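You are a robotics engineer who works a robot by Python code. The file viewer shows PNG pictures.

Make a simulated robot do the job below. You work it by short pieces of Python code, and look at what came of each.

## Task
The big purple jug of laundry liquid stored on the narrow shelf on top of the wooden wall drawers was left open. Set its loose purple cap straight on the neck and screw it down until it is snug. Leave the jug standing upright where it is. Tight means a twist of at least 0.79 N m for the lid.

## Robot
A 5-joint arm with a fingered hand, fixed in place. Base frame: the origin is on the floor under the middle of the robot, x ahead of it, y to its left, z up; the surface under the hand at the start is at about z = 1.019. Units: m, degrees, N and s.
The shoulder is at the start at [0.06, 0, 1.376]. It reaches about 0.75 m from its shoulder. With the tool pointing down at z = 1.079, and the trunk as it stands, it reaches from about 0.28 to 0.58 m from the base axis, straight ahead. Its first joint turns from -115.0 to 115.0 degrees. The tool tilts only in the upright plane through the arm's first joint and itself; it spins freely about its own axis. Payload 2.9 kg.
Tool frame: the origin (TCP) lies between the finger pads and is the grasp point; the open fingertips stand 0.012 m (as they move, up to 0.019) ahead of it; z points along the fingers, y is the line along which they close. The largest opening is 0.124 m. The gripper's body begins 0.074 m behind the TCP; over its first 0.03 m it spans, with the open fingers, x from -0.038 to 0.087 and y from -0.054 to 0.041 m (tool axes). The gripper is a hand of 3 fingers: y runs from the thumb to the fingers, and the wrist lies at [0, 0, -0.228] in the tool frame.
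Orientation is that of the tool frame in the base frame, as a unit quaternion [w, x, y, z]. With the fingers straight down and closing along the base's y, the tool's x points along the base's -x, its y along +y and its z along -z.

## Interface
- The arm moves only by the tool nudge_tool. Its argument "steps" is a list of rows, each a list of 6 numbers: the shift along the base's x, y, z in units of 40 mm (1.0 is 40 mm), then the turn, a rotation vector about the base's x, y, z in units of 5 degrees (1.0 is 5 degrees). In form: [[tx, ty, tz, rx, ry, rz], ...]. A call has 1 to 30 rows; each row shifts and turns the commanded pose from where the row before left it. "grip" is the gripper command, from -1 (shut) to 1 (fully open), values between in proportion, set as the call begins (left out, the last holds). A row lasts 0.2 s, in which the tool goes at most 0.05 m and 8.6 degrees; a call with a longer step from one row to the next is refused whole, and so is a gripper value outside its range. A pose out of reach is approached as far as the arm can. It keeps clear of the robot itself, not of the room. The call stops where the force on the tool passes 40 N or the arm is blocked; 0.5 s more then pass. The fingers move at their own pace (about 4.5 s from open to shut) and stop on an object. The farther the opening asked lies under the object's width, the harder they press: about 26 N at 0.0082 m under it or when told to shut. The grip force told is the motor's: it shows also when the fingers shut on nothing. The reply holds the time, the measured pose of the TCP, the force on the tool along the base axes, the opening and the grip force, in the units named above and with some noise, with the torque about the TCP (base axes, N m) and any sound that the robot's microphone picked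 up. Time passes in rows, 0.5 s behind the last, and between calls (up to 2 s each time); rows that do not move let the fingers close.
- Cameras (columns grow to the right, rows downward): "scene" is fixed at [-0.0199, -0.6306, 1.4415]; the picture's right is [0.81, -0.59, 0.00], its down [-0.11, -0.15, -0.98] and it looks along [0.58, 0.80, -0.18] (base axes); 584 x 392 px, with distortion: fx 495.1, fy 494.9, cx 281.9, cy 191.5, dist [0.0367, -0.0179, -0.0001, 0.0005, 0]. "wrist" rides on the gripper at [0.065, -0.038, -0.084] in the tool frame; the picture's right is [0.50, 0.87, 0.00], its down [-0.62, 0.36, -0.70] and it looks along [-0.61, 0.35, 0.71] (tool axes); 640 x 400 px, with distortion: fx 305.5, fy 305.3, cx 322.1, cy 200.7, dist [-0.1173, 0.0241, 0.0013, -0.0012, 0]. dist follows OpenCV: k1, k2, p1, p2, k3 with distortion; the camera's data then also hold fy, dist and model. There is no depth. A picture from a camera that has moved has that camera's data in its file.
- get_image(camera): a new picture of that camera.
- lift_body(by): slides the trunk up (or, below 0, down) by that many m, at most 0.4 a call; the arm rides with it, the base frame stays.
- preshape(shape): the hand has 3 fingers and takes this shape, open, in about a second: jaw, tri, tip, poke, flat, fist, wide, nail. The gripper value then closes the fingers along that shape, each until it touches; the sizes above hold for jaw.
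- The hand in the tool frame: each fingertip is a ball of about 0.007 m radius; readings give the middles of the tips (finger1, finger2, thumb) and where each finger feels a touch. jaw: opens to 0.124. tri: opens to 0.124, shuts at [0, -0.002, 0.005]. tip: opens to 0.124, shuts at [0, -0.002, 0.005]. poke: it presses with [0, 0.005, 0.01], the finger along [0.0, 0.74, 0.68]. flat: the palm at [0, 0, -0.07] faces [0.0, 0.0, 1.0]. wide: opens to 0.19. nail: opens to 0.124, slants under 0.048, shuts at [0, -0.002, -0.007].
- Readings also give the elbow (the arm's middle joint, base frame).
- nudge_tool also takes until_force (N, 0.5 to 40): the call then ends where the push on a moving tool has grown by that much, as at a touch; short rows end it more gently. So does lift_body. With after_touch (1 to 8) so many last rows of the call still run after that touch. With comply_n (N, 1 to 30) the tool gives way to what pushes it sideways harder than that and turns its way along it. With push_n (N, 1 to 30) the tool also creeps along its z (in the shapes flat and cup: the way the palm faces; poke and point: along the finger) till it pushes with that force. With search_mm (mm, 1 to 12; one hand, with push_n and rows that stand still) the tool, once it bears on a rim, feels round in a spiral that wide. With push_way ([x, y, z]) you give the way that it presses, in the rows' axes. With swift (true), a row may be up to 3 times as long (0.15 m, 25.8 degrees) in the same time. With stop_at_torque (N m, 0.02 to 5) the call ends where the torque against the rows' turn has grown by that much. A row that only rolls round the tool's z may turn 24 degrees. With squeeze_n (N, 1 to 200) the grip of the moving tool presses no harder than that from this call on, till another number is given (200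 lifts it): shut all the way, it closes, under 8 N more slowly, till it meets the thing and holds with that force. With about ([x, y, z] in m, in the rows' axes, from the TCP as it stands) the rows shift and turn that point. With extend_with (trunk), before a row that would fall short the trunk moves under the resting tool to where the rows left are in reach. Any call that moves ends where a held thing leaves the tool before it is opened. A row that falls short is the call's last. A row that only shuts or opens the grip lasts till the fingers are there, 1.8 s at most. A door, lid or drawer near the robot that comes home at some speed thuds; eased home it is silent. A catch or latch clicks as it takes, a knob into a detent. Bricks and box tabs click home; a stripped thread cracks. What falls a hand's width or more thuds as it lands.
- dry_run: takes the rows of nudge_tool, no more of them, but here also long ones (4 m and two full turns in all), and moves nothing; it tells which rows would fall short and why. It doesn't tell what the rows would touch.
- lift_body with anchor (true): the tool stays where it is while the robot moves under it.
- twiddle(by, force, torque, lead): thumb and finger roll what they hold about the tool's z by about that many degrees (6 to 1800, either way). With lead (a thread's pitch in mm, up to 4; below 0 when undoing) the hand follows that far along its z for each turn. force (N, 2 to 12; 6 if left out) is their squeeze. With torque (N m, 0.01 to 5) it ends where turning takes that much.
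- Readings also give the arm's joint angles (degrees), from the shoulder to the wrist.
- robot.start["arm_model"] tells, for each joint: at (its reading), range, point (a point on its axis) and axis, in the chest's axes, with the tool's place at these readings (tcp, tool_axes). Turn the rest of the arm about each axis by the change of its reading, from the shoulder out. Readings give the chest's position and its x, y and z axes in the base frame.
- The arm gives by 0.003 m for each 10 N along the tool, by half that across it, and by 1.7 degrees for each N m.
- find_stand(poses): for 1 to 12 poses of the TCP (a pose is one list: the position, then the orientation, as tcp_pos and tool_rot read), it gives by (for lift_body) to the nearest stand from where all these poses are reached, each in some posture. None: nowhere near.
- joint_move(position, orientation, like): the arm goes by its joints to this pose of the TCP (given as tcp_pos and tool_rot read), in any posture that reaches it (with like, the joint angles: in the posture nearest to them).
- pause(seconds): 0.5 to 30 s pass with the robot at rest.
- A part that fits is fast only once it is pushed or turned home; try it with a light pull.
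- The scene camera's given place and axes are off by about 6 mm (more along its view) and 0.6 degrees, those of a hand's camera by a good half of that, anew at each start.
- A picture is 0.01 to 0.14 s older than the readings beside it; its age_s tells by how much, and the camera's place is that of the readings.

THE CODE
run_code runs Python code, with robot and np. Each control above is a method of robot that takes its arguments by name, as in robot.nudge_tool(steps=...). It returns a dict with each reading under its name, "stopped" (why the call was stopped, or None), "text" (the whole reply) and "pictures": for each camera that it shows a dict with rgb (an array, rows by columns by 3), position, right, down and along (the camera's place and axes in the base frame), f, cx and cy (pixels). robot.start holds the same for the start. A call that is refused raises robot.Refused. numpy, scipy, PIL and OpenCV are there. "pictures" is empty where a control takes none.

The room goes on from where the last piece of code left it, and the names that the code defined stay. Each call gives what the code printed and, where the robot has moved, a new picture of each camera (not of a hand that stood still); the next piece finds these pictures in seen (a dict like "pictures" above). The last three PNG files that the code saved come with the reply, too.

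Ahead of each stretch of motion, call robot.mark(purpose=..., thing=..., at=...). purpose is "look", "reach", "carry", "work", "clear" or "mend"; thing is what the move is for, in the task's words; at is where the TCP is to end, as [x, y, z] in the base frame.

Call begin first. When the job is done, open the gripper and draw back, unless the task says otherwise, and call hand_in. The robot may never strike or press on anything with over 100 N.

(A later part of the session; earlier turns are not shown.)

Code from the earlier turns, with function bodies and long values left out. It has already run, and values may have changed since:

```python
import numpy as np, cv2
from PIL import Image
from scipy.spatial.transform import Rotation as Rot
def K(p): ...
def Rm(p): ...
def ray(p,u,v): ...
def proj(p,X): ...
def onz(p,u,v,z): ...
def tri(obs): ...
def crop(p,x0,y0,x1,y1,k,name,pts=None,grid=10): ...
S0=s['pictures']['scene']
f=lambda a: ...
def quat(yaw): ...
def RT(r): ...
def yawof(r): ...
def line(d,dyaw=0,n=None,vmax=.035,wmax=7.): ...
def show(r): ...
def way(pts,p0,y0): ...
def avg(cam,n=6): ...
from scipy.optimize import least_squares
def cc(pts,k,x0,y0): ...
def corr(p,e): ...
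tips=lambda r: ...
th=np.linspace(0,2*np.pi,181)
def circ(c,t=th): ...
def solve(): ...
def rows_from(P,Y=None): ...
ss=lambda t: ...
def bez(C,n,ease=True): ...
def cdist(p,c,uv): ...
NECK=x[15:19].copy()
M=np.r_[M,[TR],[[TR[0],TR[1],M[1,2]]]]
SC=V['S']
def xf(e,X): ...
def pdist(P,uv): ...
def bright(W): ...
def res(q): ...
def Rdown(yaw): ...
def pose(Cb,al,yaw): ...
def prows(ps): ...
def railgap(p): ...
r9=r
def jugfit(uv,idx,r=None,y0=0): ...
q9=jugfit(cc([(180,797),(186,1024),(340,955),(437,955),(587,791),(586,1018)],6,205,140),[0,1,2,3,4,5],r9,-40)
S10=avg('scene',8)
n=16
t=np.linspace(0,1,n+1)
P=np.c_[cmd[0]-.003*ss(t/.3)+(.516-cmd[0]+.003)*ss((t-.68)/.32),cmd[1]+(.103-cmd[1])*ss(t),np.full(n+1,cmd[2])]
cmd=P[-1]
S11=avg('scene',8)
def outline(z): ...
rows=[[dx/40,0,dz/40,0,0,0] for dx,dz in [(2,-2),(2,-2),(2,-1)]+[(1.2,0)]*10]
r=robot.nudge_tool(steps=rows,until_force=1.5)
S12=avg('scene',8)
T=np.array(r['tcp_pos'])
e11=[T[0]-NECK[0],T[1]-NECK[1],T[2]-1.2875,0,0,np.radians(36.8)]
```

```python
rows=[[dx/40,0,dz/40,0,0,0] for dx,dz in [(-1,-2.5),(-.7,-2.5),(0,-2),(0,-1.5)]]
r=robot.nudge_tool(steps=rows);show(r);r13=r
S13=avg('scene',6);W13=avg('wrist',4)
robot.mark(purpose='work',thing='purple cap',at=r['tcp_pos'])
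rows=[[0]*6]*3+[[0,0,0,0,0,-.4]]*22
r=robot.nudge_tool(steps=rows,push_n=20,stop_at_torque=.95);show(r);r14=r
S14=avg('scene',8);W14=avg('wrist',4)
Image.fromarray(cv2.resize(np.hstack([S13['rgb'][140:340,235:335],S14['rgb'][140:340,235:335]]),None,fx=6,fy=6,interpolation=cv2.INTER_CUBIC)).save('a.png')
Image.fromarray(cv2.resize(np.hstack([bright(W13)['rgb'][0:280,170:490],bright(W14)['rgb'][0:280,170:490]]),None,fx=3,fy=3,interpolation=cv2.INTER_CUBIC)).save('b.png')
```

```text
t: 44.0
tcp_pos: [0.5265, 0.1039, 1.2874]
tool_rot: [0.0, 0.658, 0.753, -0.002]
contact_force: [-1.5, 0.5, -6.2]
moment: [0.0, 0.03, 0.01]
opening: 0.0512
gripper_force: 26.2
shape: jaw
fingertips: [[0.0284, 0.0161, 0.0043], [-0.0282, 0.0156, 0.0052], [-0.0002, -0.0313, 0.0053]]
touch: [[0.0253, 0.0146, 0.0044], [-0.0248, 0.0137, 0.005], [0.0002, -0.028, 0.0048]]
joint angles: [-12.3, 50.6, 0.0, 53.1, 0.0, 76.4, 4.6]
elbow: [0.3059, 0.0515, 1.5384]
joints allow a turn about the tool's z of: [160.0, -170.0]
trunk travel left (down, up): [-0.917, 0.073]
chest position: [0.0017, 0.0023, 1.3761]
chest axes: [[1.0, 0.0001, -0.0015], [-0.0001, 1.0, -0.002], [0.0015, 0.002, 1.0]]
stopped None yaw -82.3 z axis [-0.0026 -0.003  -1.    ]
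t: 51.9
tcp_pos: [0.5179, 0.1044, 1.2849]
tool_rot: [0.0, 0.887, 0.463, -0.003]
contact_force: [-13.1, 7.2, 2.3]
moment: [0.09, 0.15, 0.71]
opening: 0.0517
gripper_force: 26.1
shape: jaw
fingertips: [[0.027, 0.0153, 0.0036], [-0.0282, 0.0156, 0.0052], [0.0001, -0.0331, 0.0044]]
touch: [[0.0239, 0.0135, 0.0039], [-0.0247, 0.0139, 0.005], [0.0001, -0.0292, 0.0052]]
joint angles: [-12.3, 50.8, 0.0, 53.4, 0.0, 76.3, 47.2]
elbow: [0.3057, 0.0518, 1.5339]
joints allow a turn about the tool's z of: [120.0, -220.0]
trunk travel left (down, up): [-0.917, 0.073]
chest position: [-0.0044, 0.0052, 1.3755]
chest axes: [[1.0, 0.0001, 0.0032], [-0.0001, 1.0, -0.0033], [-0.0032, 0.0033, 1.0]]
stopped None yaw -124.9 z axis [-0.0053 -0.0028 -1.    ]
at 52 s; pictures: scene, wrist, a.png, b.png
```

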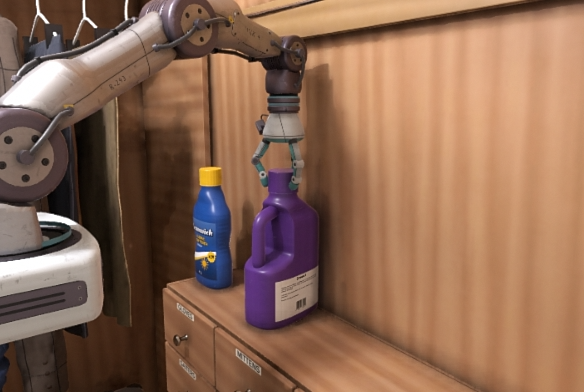

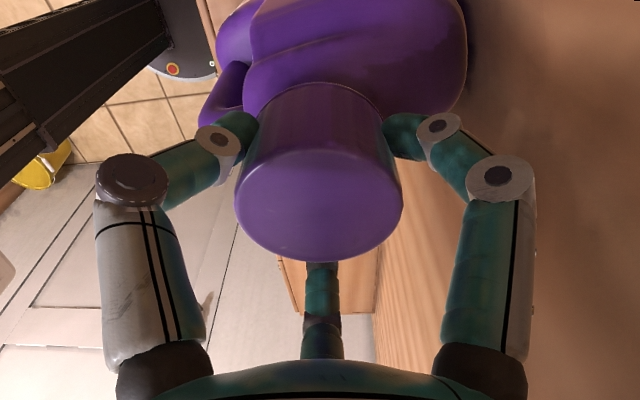

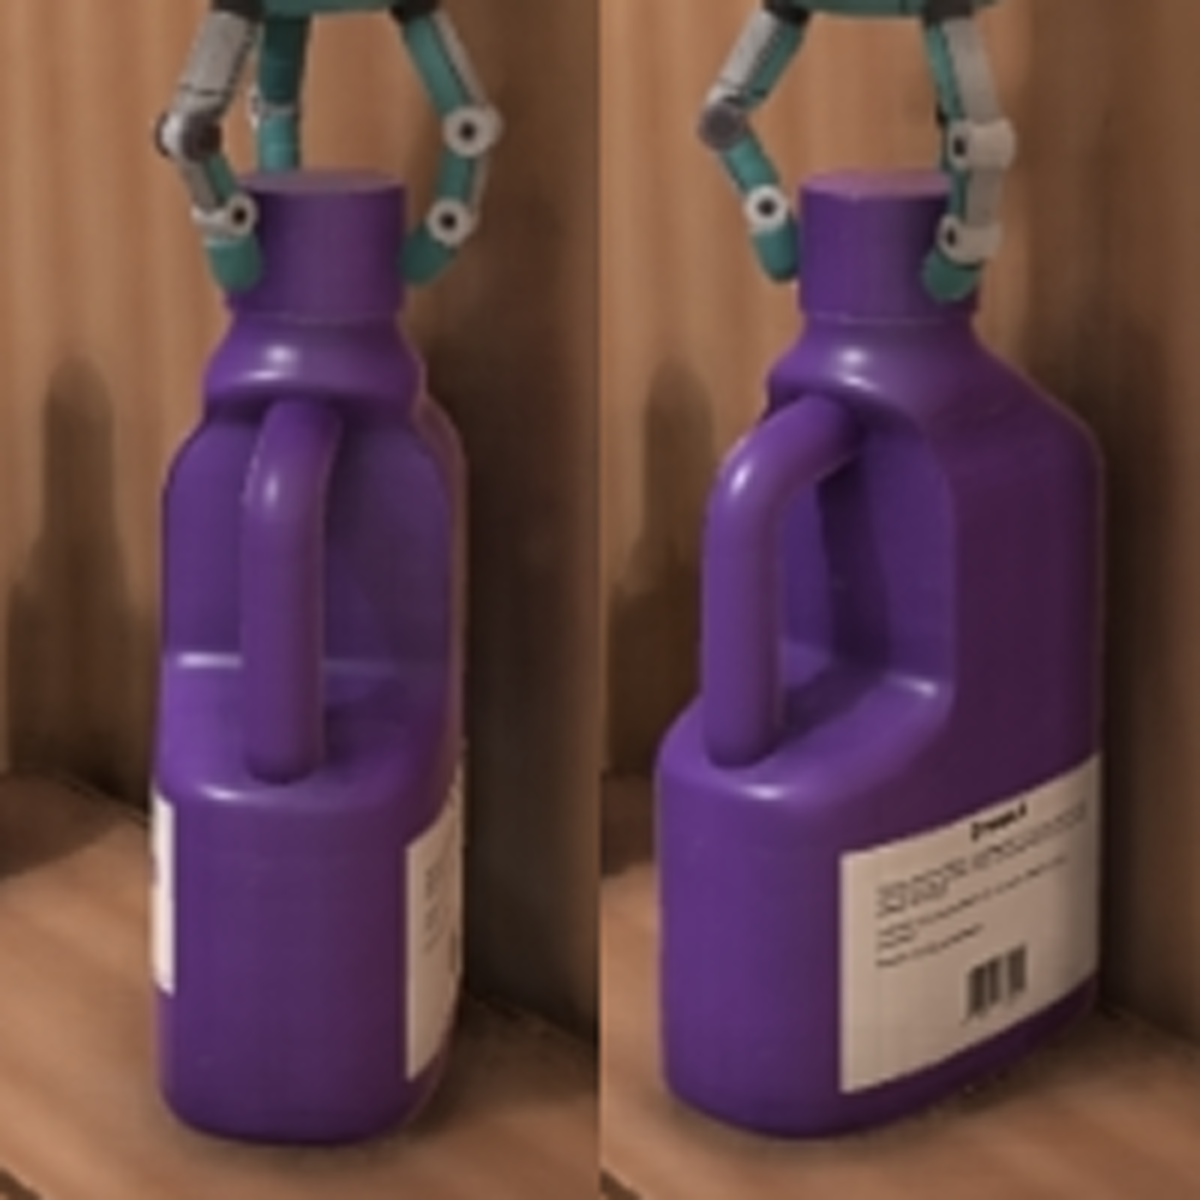

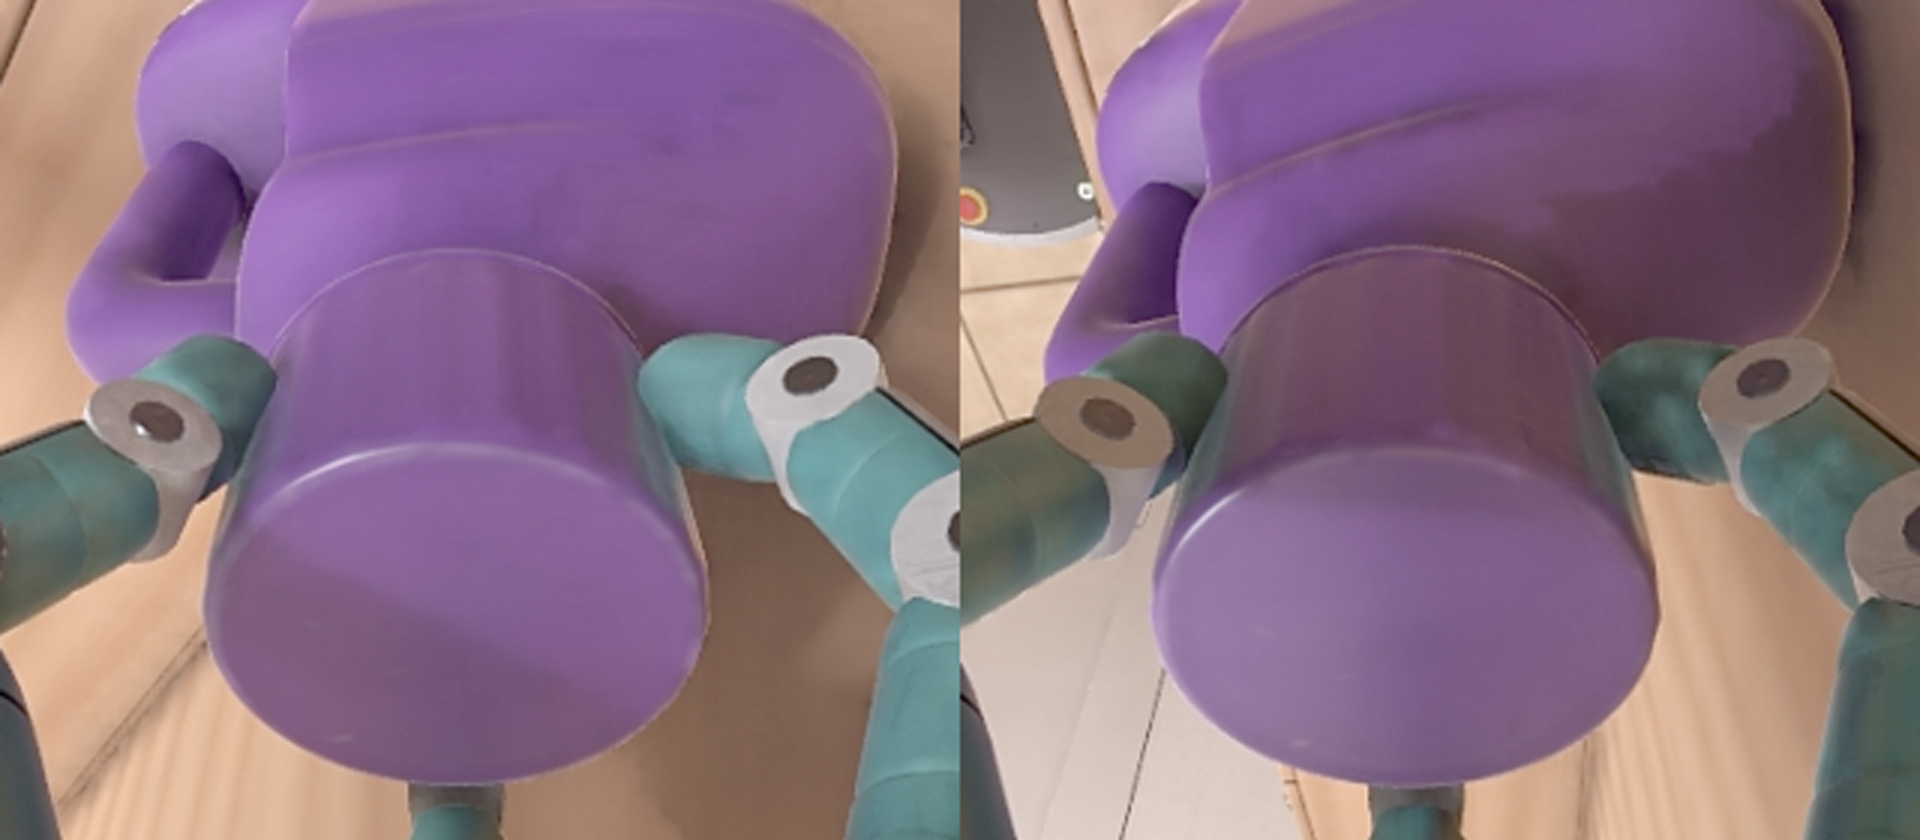

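```python
robot.mark(purpose='work',thing='purple cap',at=r['tcp_pos'])
rows=[[1.5/40,0,0,0,0,0]]*2+[[0]*6]+[[0,0,0,0,0,-.3]]*6
r=robot.nudge_tool(steps=rows,push_n=30,stop_at_torque=.36);show(r);r15=r
S15=avg('scene',8);W15=avg('wrist',6)
Image.fromarray(cv2.resize(np.hstack([S14['rgb'][140:340,235:335],S15['rgb'][140:340,235:335]]),None,fx=6,fy=6,interpolation=cv2.INTER_CUBIC)).save('a.png')
Image.fromarray(cv2.resize(np.hstack([bright(W14)['rgb'][0:280,170:490],bright(W15)['rgb'][0:280,170:490]]),None,fx=3,fy=3,interpolation=cv2.INTER_CUBIC)).save('b.png')
```

```text
t: 55.1
tcp_pos: [0.5193, 0.106, 1.2842]
tool_rot: [0.001, 0.918, 0.395, -0.005]
contact_force: [-17.9, 7.6, 12.2]
moment: [0.23, 0.26, 0.92]
opening: 0.0533
gripper_force: 25.6
shape: jaw
fingertips: [[0.0258, 0.015, 0.003], [-0.0269, 0.0144, 0.0034], [0.0, -0.0334, 0.004]]
touch: [[0.0227, 0.0128, 0.0043], [-0.0242, 0.0133, 0.0042], [-0.0005, -0.0312, 0.0048]]
joint angles: [-12.3, 52.5, 0.0, 50.5, 0.0, 77.9, 55.6]
elbow: [0.3058, 0.0584, 1.528]
joints allow a turn about the tool's z of: [110.0, -230.0]
trunk travel left (down, up): [-0.917, 0.073]
chest position: [-0.0069, 0.0043, 1.3764]
chest axes: [[1.0, 0.0001, 0.0056], [-0.0001, 1.0, -0.0033], [-0.0056, 0.0033, 1.0]]
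stopped None yaw -133.4 z axis [-0.0084 -0.0058 -0.9999]
at 55 s; pictures: scene, wrist, a.png, b.png
```

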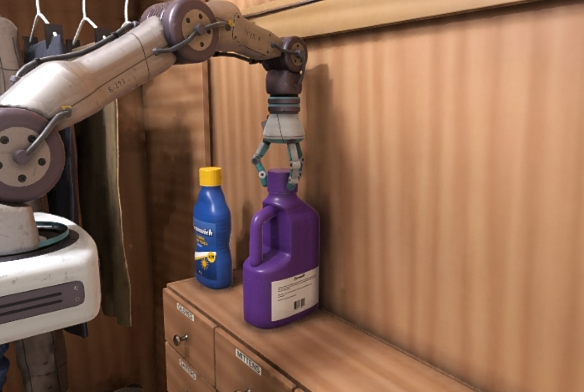

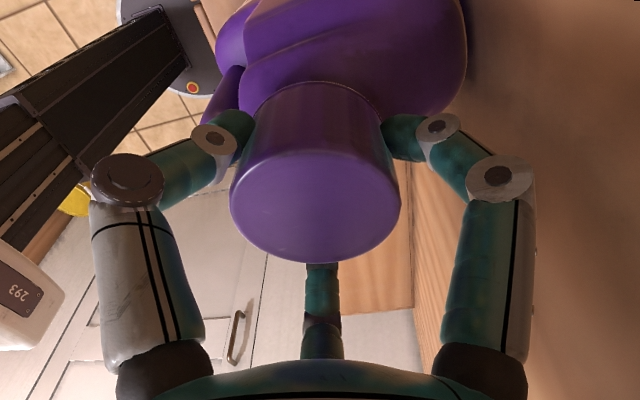

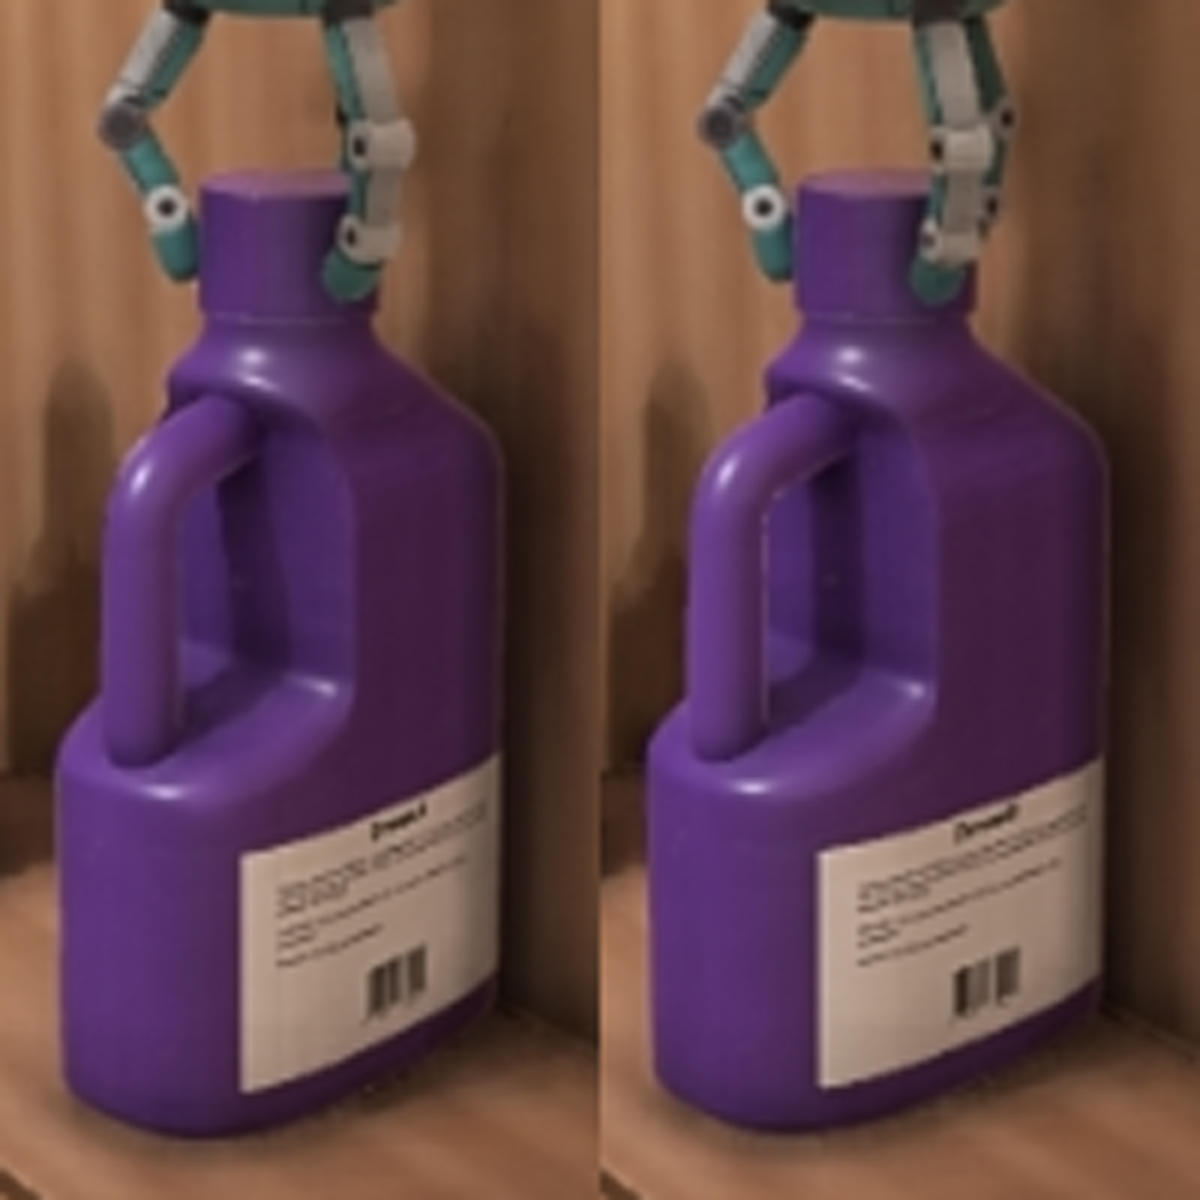

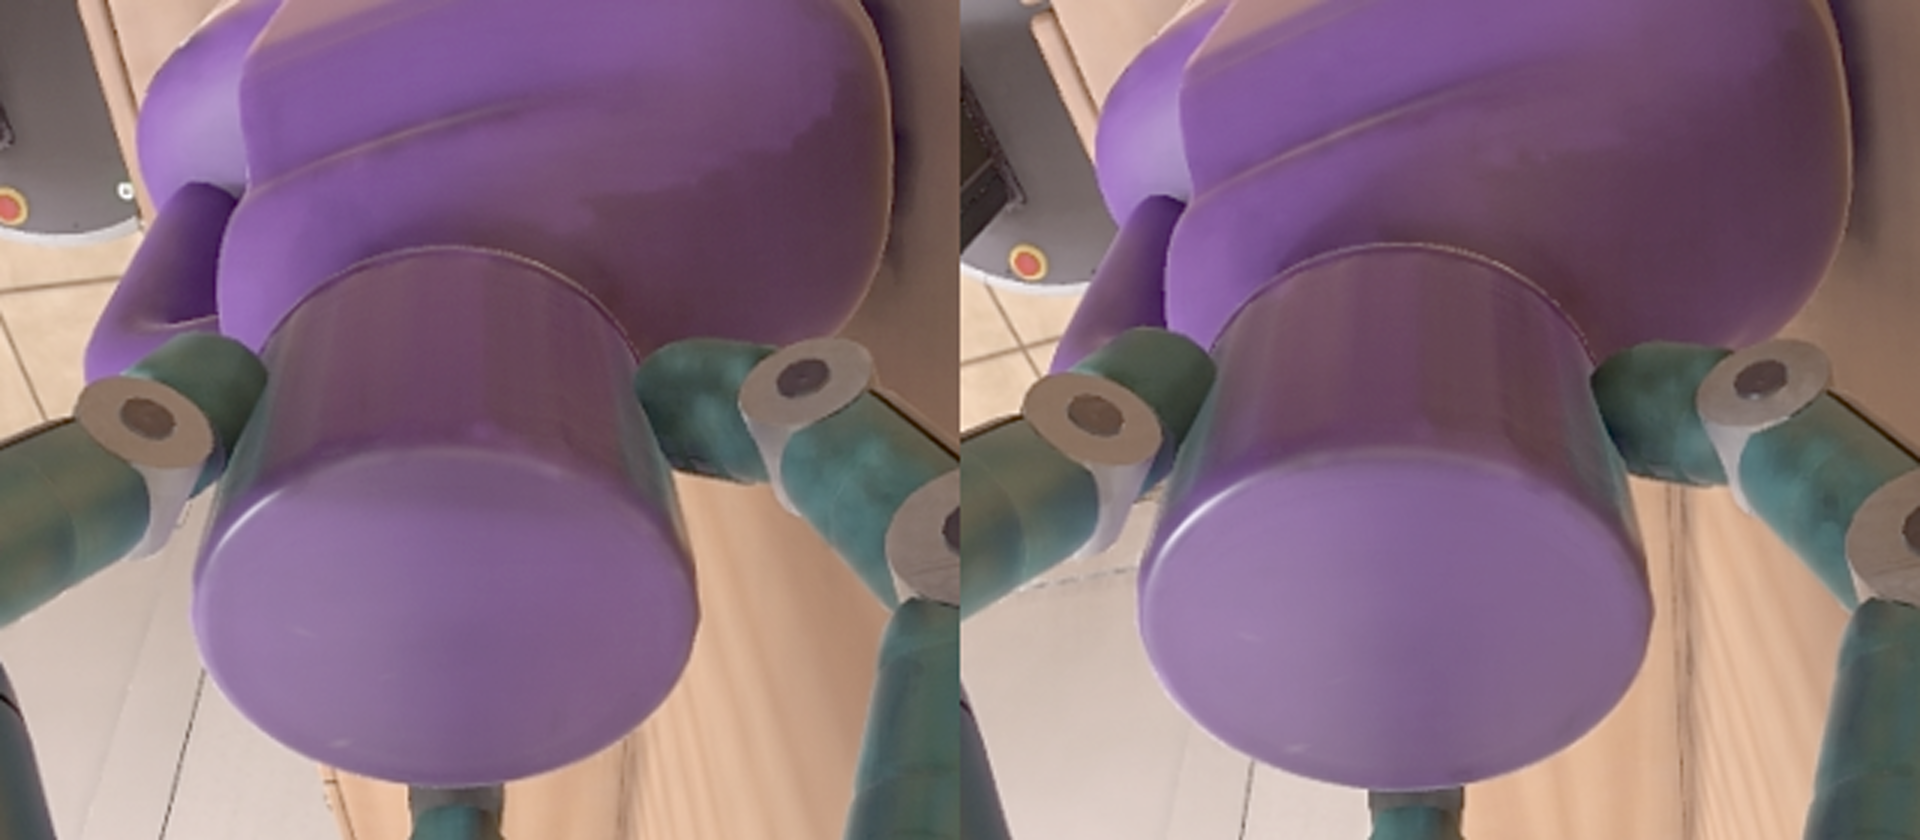

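```python
rows=[[1./40,0,0,0,0,-.2],[1./40,0,0,0,0,-.3]]+[[0,0,0,0,0,-.4]]*2
r=robot.nudge_tool(steps=rows,push_n=30,stop_at_torque=.3);show(r);r16=r
S16=avg('scene',8);W16=avg('wrist',6)
Image.fromarray(cv2.resize(np.hstack([S15['rgb'][140:340,235:335],S16['rgb'][140:340,235:335]]),None,fx=6,fy=6,interpolation=cv2.INTER_CUBIC)).save('a.png')
Image.fromarray(cv2.resize(np.hstack([bright(W15)['rgb'][0:280,170:490],bright(W16)['rgb'][0:280,170:490]]),None,fx=3,fy=3,interpolation=cv2.INTER_CUBIC)).save('b.png')
```

```text
t: 56.3
tcp_pos: [0.5192, 0.1069, 1.2863]
tool_rot: [0.002, 0.94, 0.341, -0.004]
contact_force: [-20.2, 8.1, 11.2]
moment: [0.37, 0.27, 1.0]
opening: 0.0537
gripper_force: 26.4
shape: jaw
fingertips: [[0.0258, 0.015, 0.003], [-0.0269, 0.0144, 0.0034], [0.0, -0.0334, 0.004]]
touch: [[0.0231, 0.0122, 0.0038], [-0.0241, 0.0132, 0.0042], [-0.0004, -0.0301, 0.0037]]
joint angles: [-12.2, 53.1, 0.0, 49.0, 0.0, 78.8, 62.3]
elbow: [0.3088, 0.054, 1.5279]
joints allow a turn about the tool's z of: [100.0, -230.0]
trunk travel left (down, up): [-0.917, 0.073]
chest position: [-0.008, 0.0048, 1.3768]
chest axes: [[1.0, 0.0002, 0.0062], [-0.0002, 1.0, -0.0035], [-0.0062, 0.0035, 1.0]]
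stopped None yaw -140.1 z axis [-0.0062 -0.0065 -1.    ]
at 56 s; pictures: scene, wrist, a.png, b.png
```

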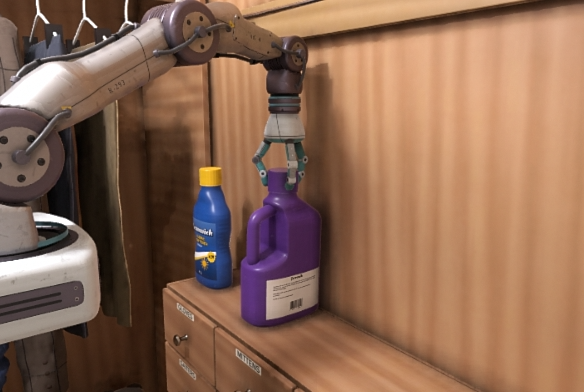

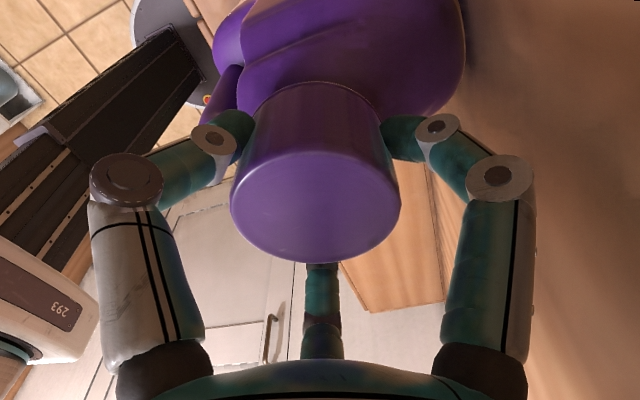

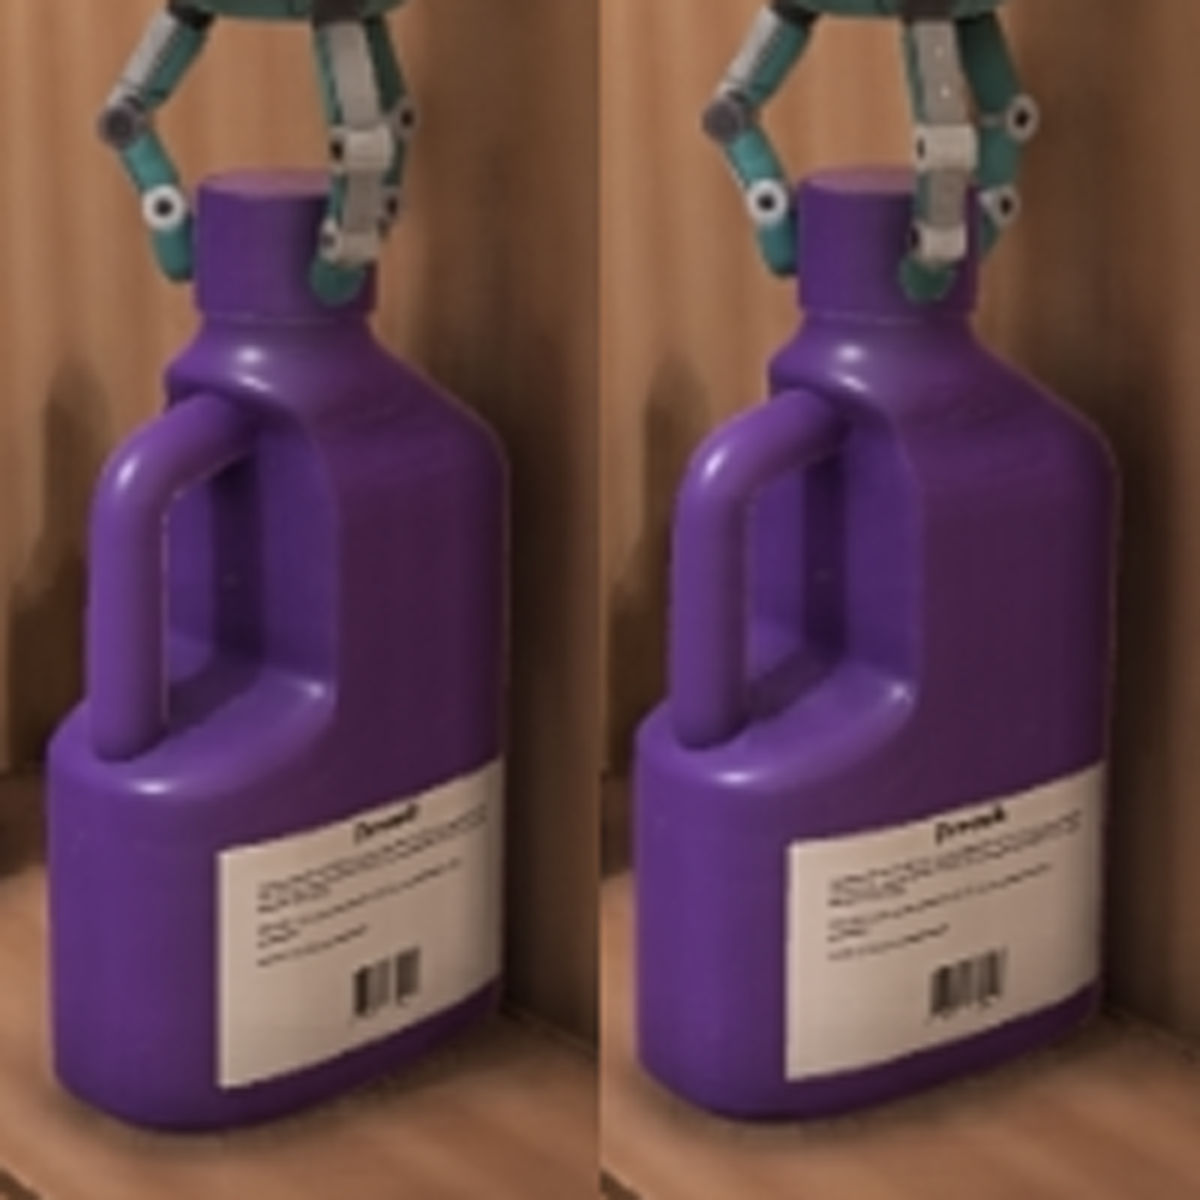

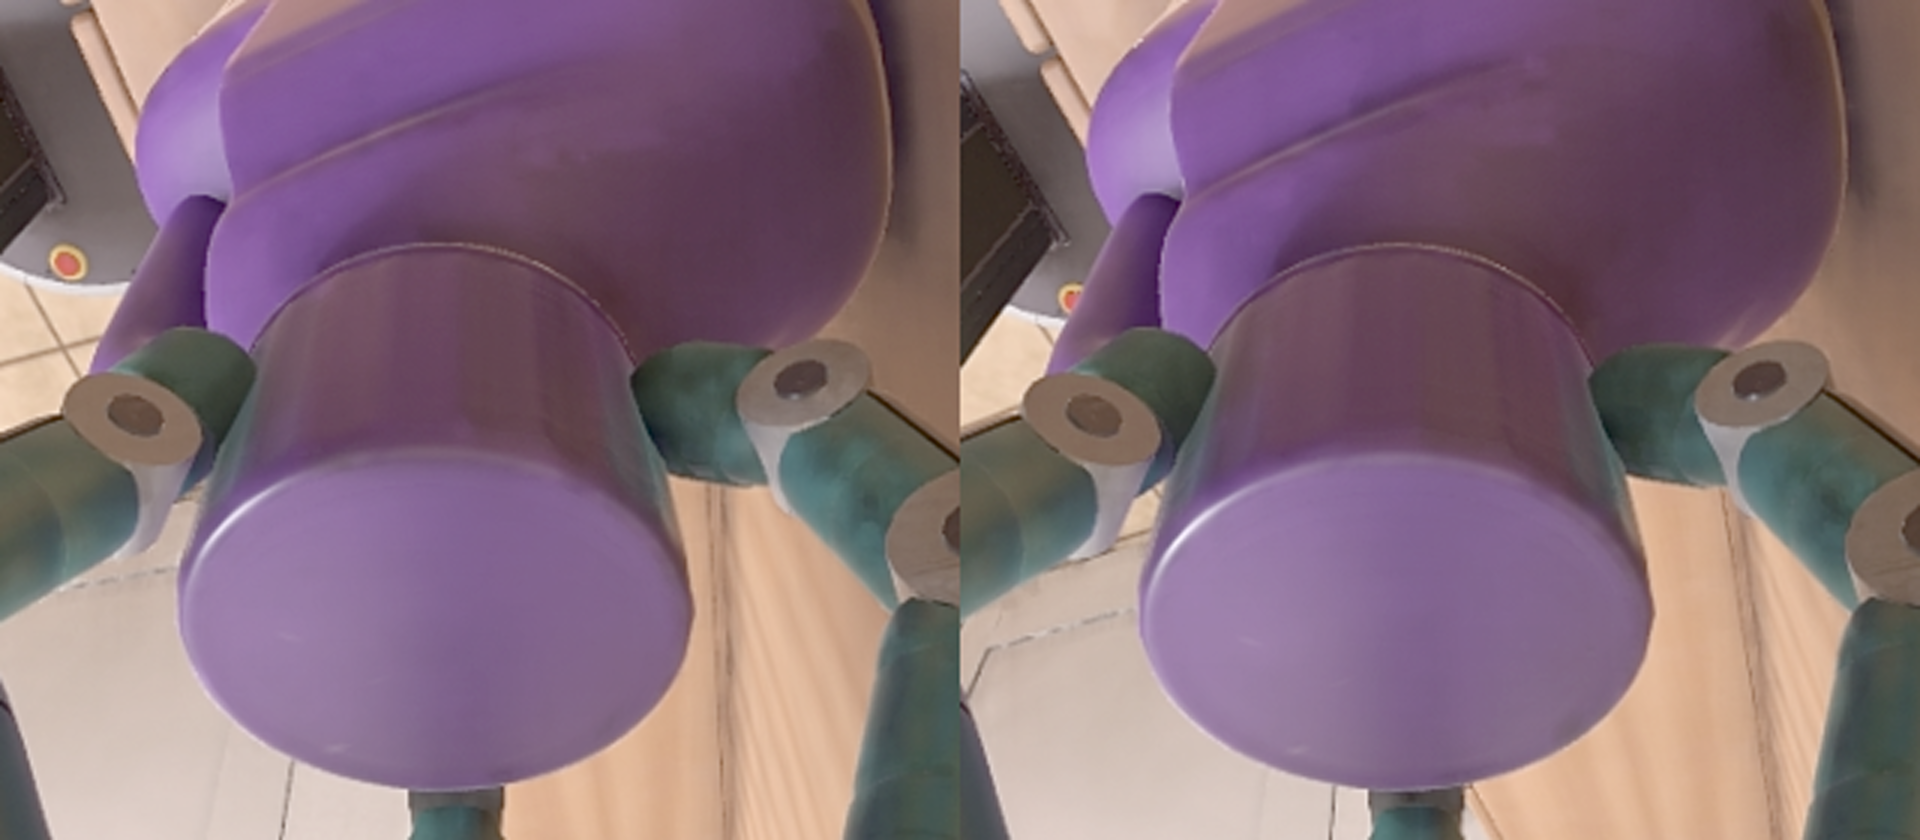

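```python
robot.mark(purpose='clear',thing='purple cap',at=[.46,-.03,1.30])
rows=line([-.0155,.0035,.003],1.5,n=6)
r=robot.nudge_tool(steps=rows);show(r);r17=r
S17=avg('scene',8)
crop(S17,225,140,335,340,6,'a.png',pts=proj(SC,M))
```

```text
t: 58.0
tcp_pos: [0.5162, 0.1084, 1.2852]
tool_rot: [0.001, 0.94, 0.34, 0.001]
contact_force: [3.3, 2.9, 7.4]
moment: [0.1, 0.07, 0.02]
opening: 0.0537
gripper_force: 26.0
shape: jaw
fingertips: [[0.0268, 0.0163, 0.0034], [-0.0269, 0.0144, 0.0034], [0.0007, -0.0328, 0.0031]]
touch: [[0.025, 0.0146, 0.0047], [-0.0243, 0.0126, 0.0037], [-0.0002, -0.0296, 0.0038]]
joint angles: [-13.1, 48.0, 0.0, 58.9, 0.0, 72.9, 63.3]
elbow: [0.2934, 0.0541, 1.5469]
joints allow a turn about the tool's z of: [100.0, -230.0]
trunk travel left (down, up): [-0.917, 0.073]
chest position: [0.0023, 0.0027, 1.3775]
chest axes: [[1.0, -0.0002, -0.0012], [0.0002, 1.0, -0.0022], [0.0012, 0.0022, 1.0]]
stopped None yaw -140.2 z axis [ 0.0026 -0.0012 -1.    ]
at 58 s; pictures: scene, wrist, a.png
```

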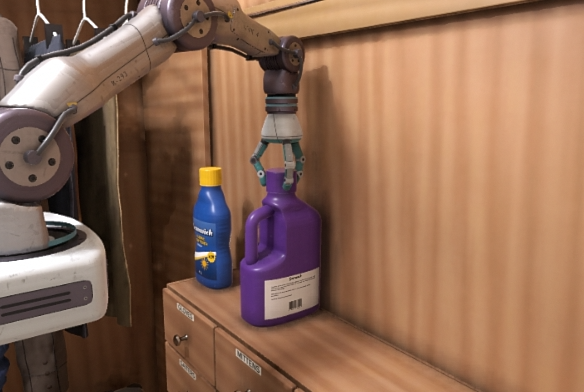

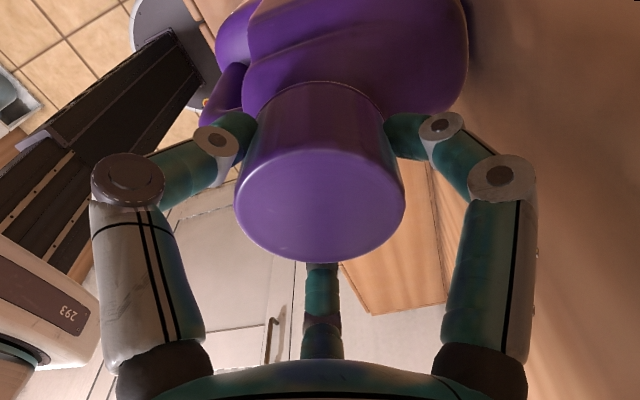

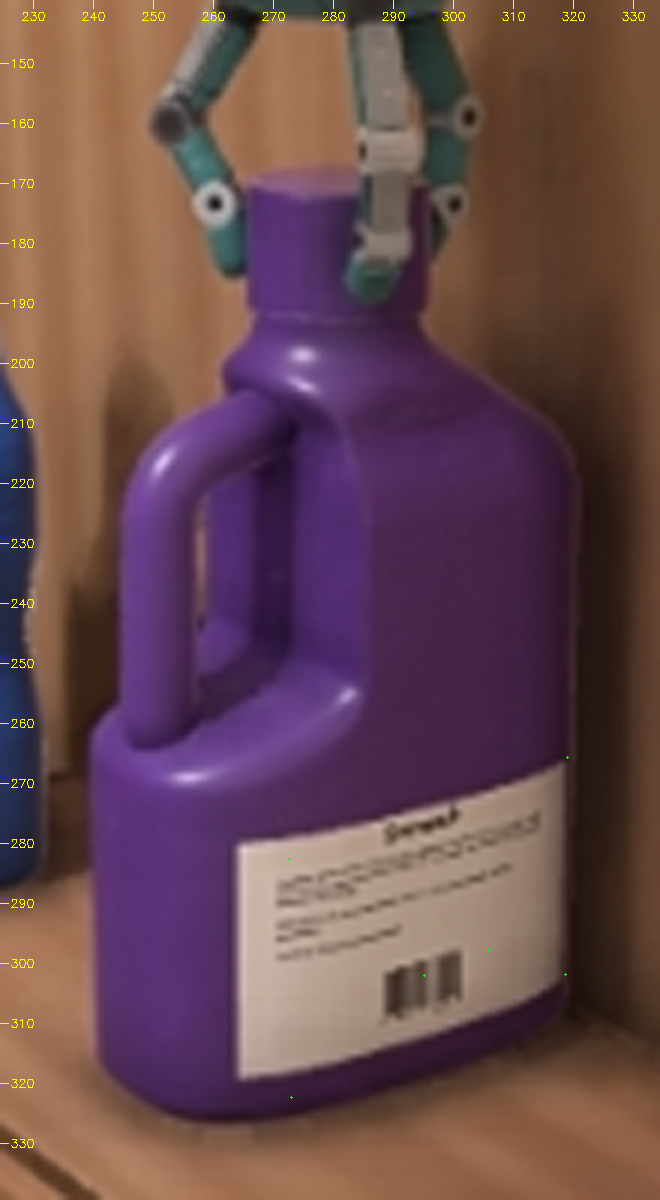

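```python
robot.mark(purpose='clear',thing='purple cap',at=[.43,-.04,1.31])
r=robot.nudge_tool(steps=[[0]*6],grip=.53);show(r)
if r['opening']>.088 and np.linalg.norm(r['contact_force'])<4:
    p0=np.array(r['tcp_pos']);u=np.array([-.342,-.94,0])
    P=bez([p0,p0+.05*u+[0,0,.012],p0+.12*u+[0,0,.016],[.43,-.04,1.31]],10)
    r=robot.nudge_tool(steps=rows_from(P));show(r)
S18=avg('scene',8)
Image.fromarray(cv2.resize(np.hstack([S0['rgb'][150:340,185:330],S18['rgb'][150:340,185:330]]),None,fx=6,fy=6,interpolation=cv2.INTER_CUBIC)).save('a.png')
crop(S18,250,155,310,210,14,'b.png')
```

```text
t: 60.7
tcp_pos: [0.5172, 0.1085, 1.2867]
tool_rot: [0.001, 0.94, 0.34, 0.0]
contact_force: [0.4, 0.8, -0.3]
mean force: [0.22, -0.17, -2.87]
moment: [0.01, 0.0, 0.02]
opening: 0.0926
gripper_force: 0.0
shape: jaw
fingertips: [[0.0471, 0.0274, 0.0049], [-0.0471, 0.0273, 0.005], [-0.0002, -0.0537, 0.0051]]
joint angles: [-13.1, 48.3, 0.0, 57.7, 0.0, 73.9, 63.3]
elbow: [0.296, 0.0537, 1.5478]
joints allow a turn about the tool's z of: [100.0, -230.0]
trunk travel left (down, up): [-0.917, 0.073]
chest position: [0.0004, 0.0022, 1.3765]
chest axes: [[1.0, 0.0, -0.0011], [0.0, 1.0, -0.0016], [0.0011, 0.0016, 1.0]]
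stopped None yaw -140.2 z axis [ 0.0007 -0.0019 -1.    ]
t: 63.2
tcp_pos: [0.4278, -0.0409, 1.3009]
tool_rot: [0.001, 0.94, 0.34, 0.001]
contact_force: [-0.2, -0.8, 0.5]
moment: [-0.02, -0.01, -0.02]
opening: 0.0926
gripper_force: 0.0
shape: jaw
fingertips: [[0.0471, 0.0274, 0.0049], [-0.0471, 0.0273, 0.005], [-0.0002, -0.0537, 0.0051]]
joint angles: [6.6, 26.9, 0.0, 95.9, 0.0, 57.0, 43.6]
elbow: [0.2224, -0.018, 1.6235]
joints allow a turn about the tool's z of: [120.0, -210.0]
trunk travel left (down, up): [-0.917, 0.073]
chest position: [0.0009, 0.0003, 1.3769]
chest axes: [[1.0, 0.0, -0.0006], [0.0, 1.0, -0.0009], [0.0006, 0.0009, 1.0]]
stopped None yaw -140.2 z axis [ 0.0026 -0.0012 -1.    ]
at 63 s; pictures: scene, wrist, a.png, b.png
```

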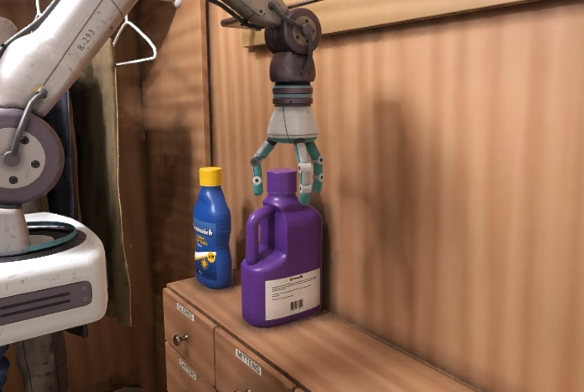

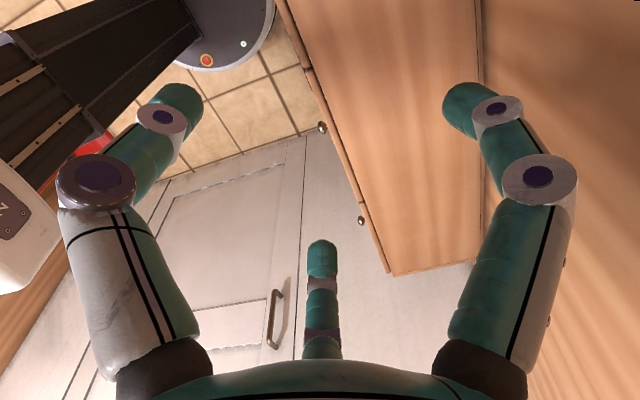

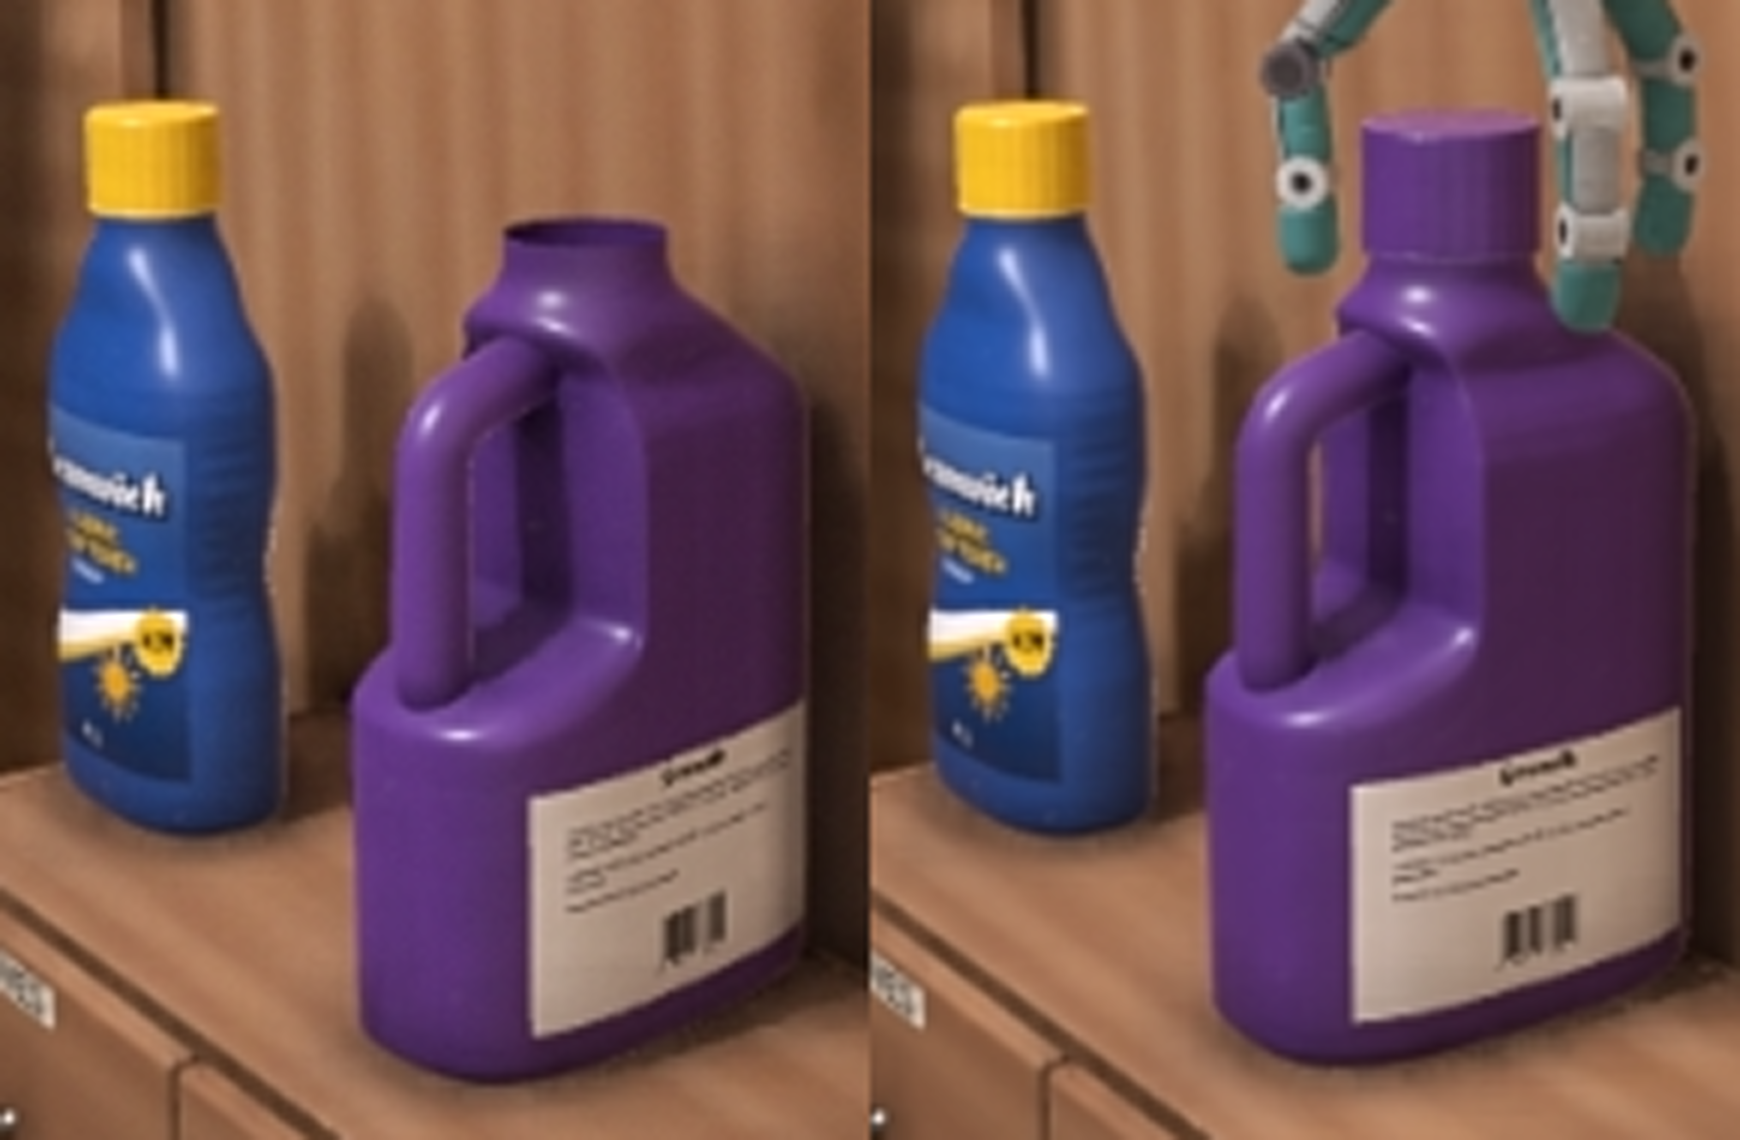

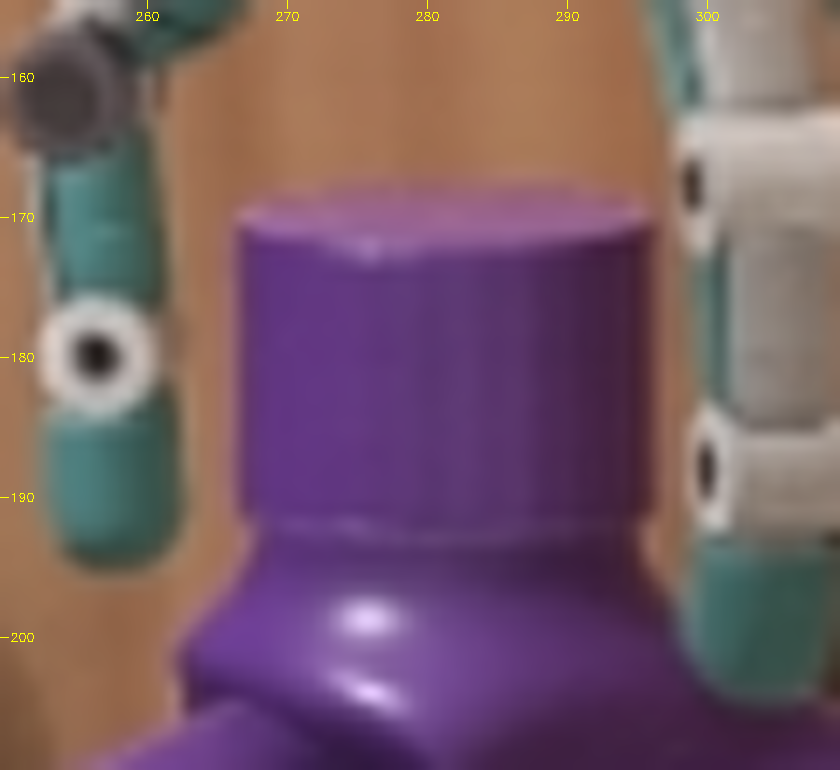

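```python
q=jugfit(cc([(1351-870,788),(1353-870,1023),(1503-870,913),(1577-870,891),(1679-870,708),(1679-870,928)],6,185,150),[0,1,2,3,4,5],None,-10)
```

```text
shift [0.0003 0.004 ] yaw -10.6 [-0.2 -0.1 -0.1  0.5 -0.6  0.2  0.3  1.2  0.8 -1.  -0.2 -1.3]
at 63 s; pictures: none, as the robot has not moved
```

Request:
hand_in()

```text
Handed in.
```

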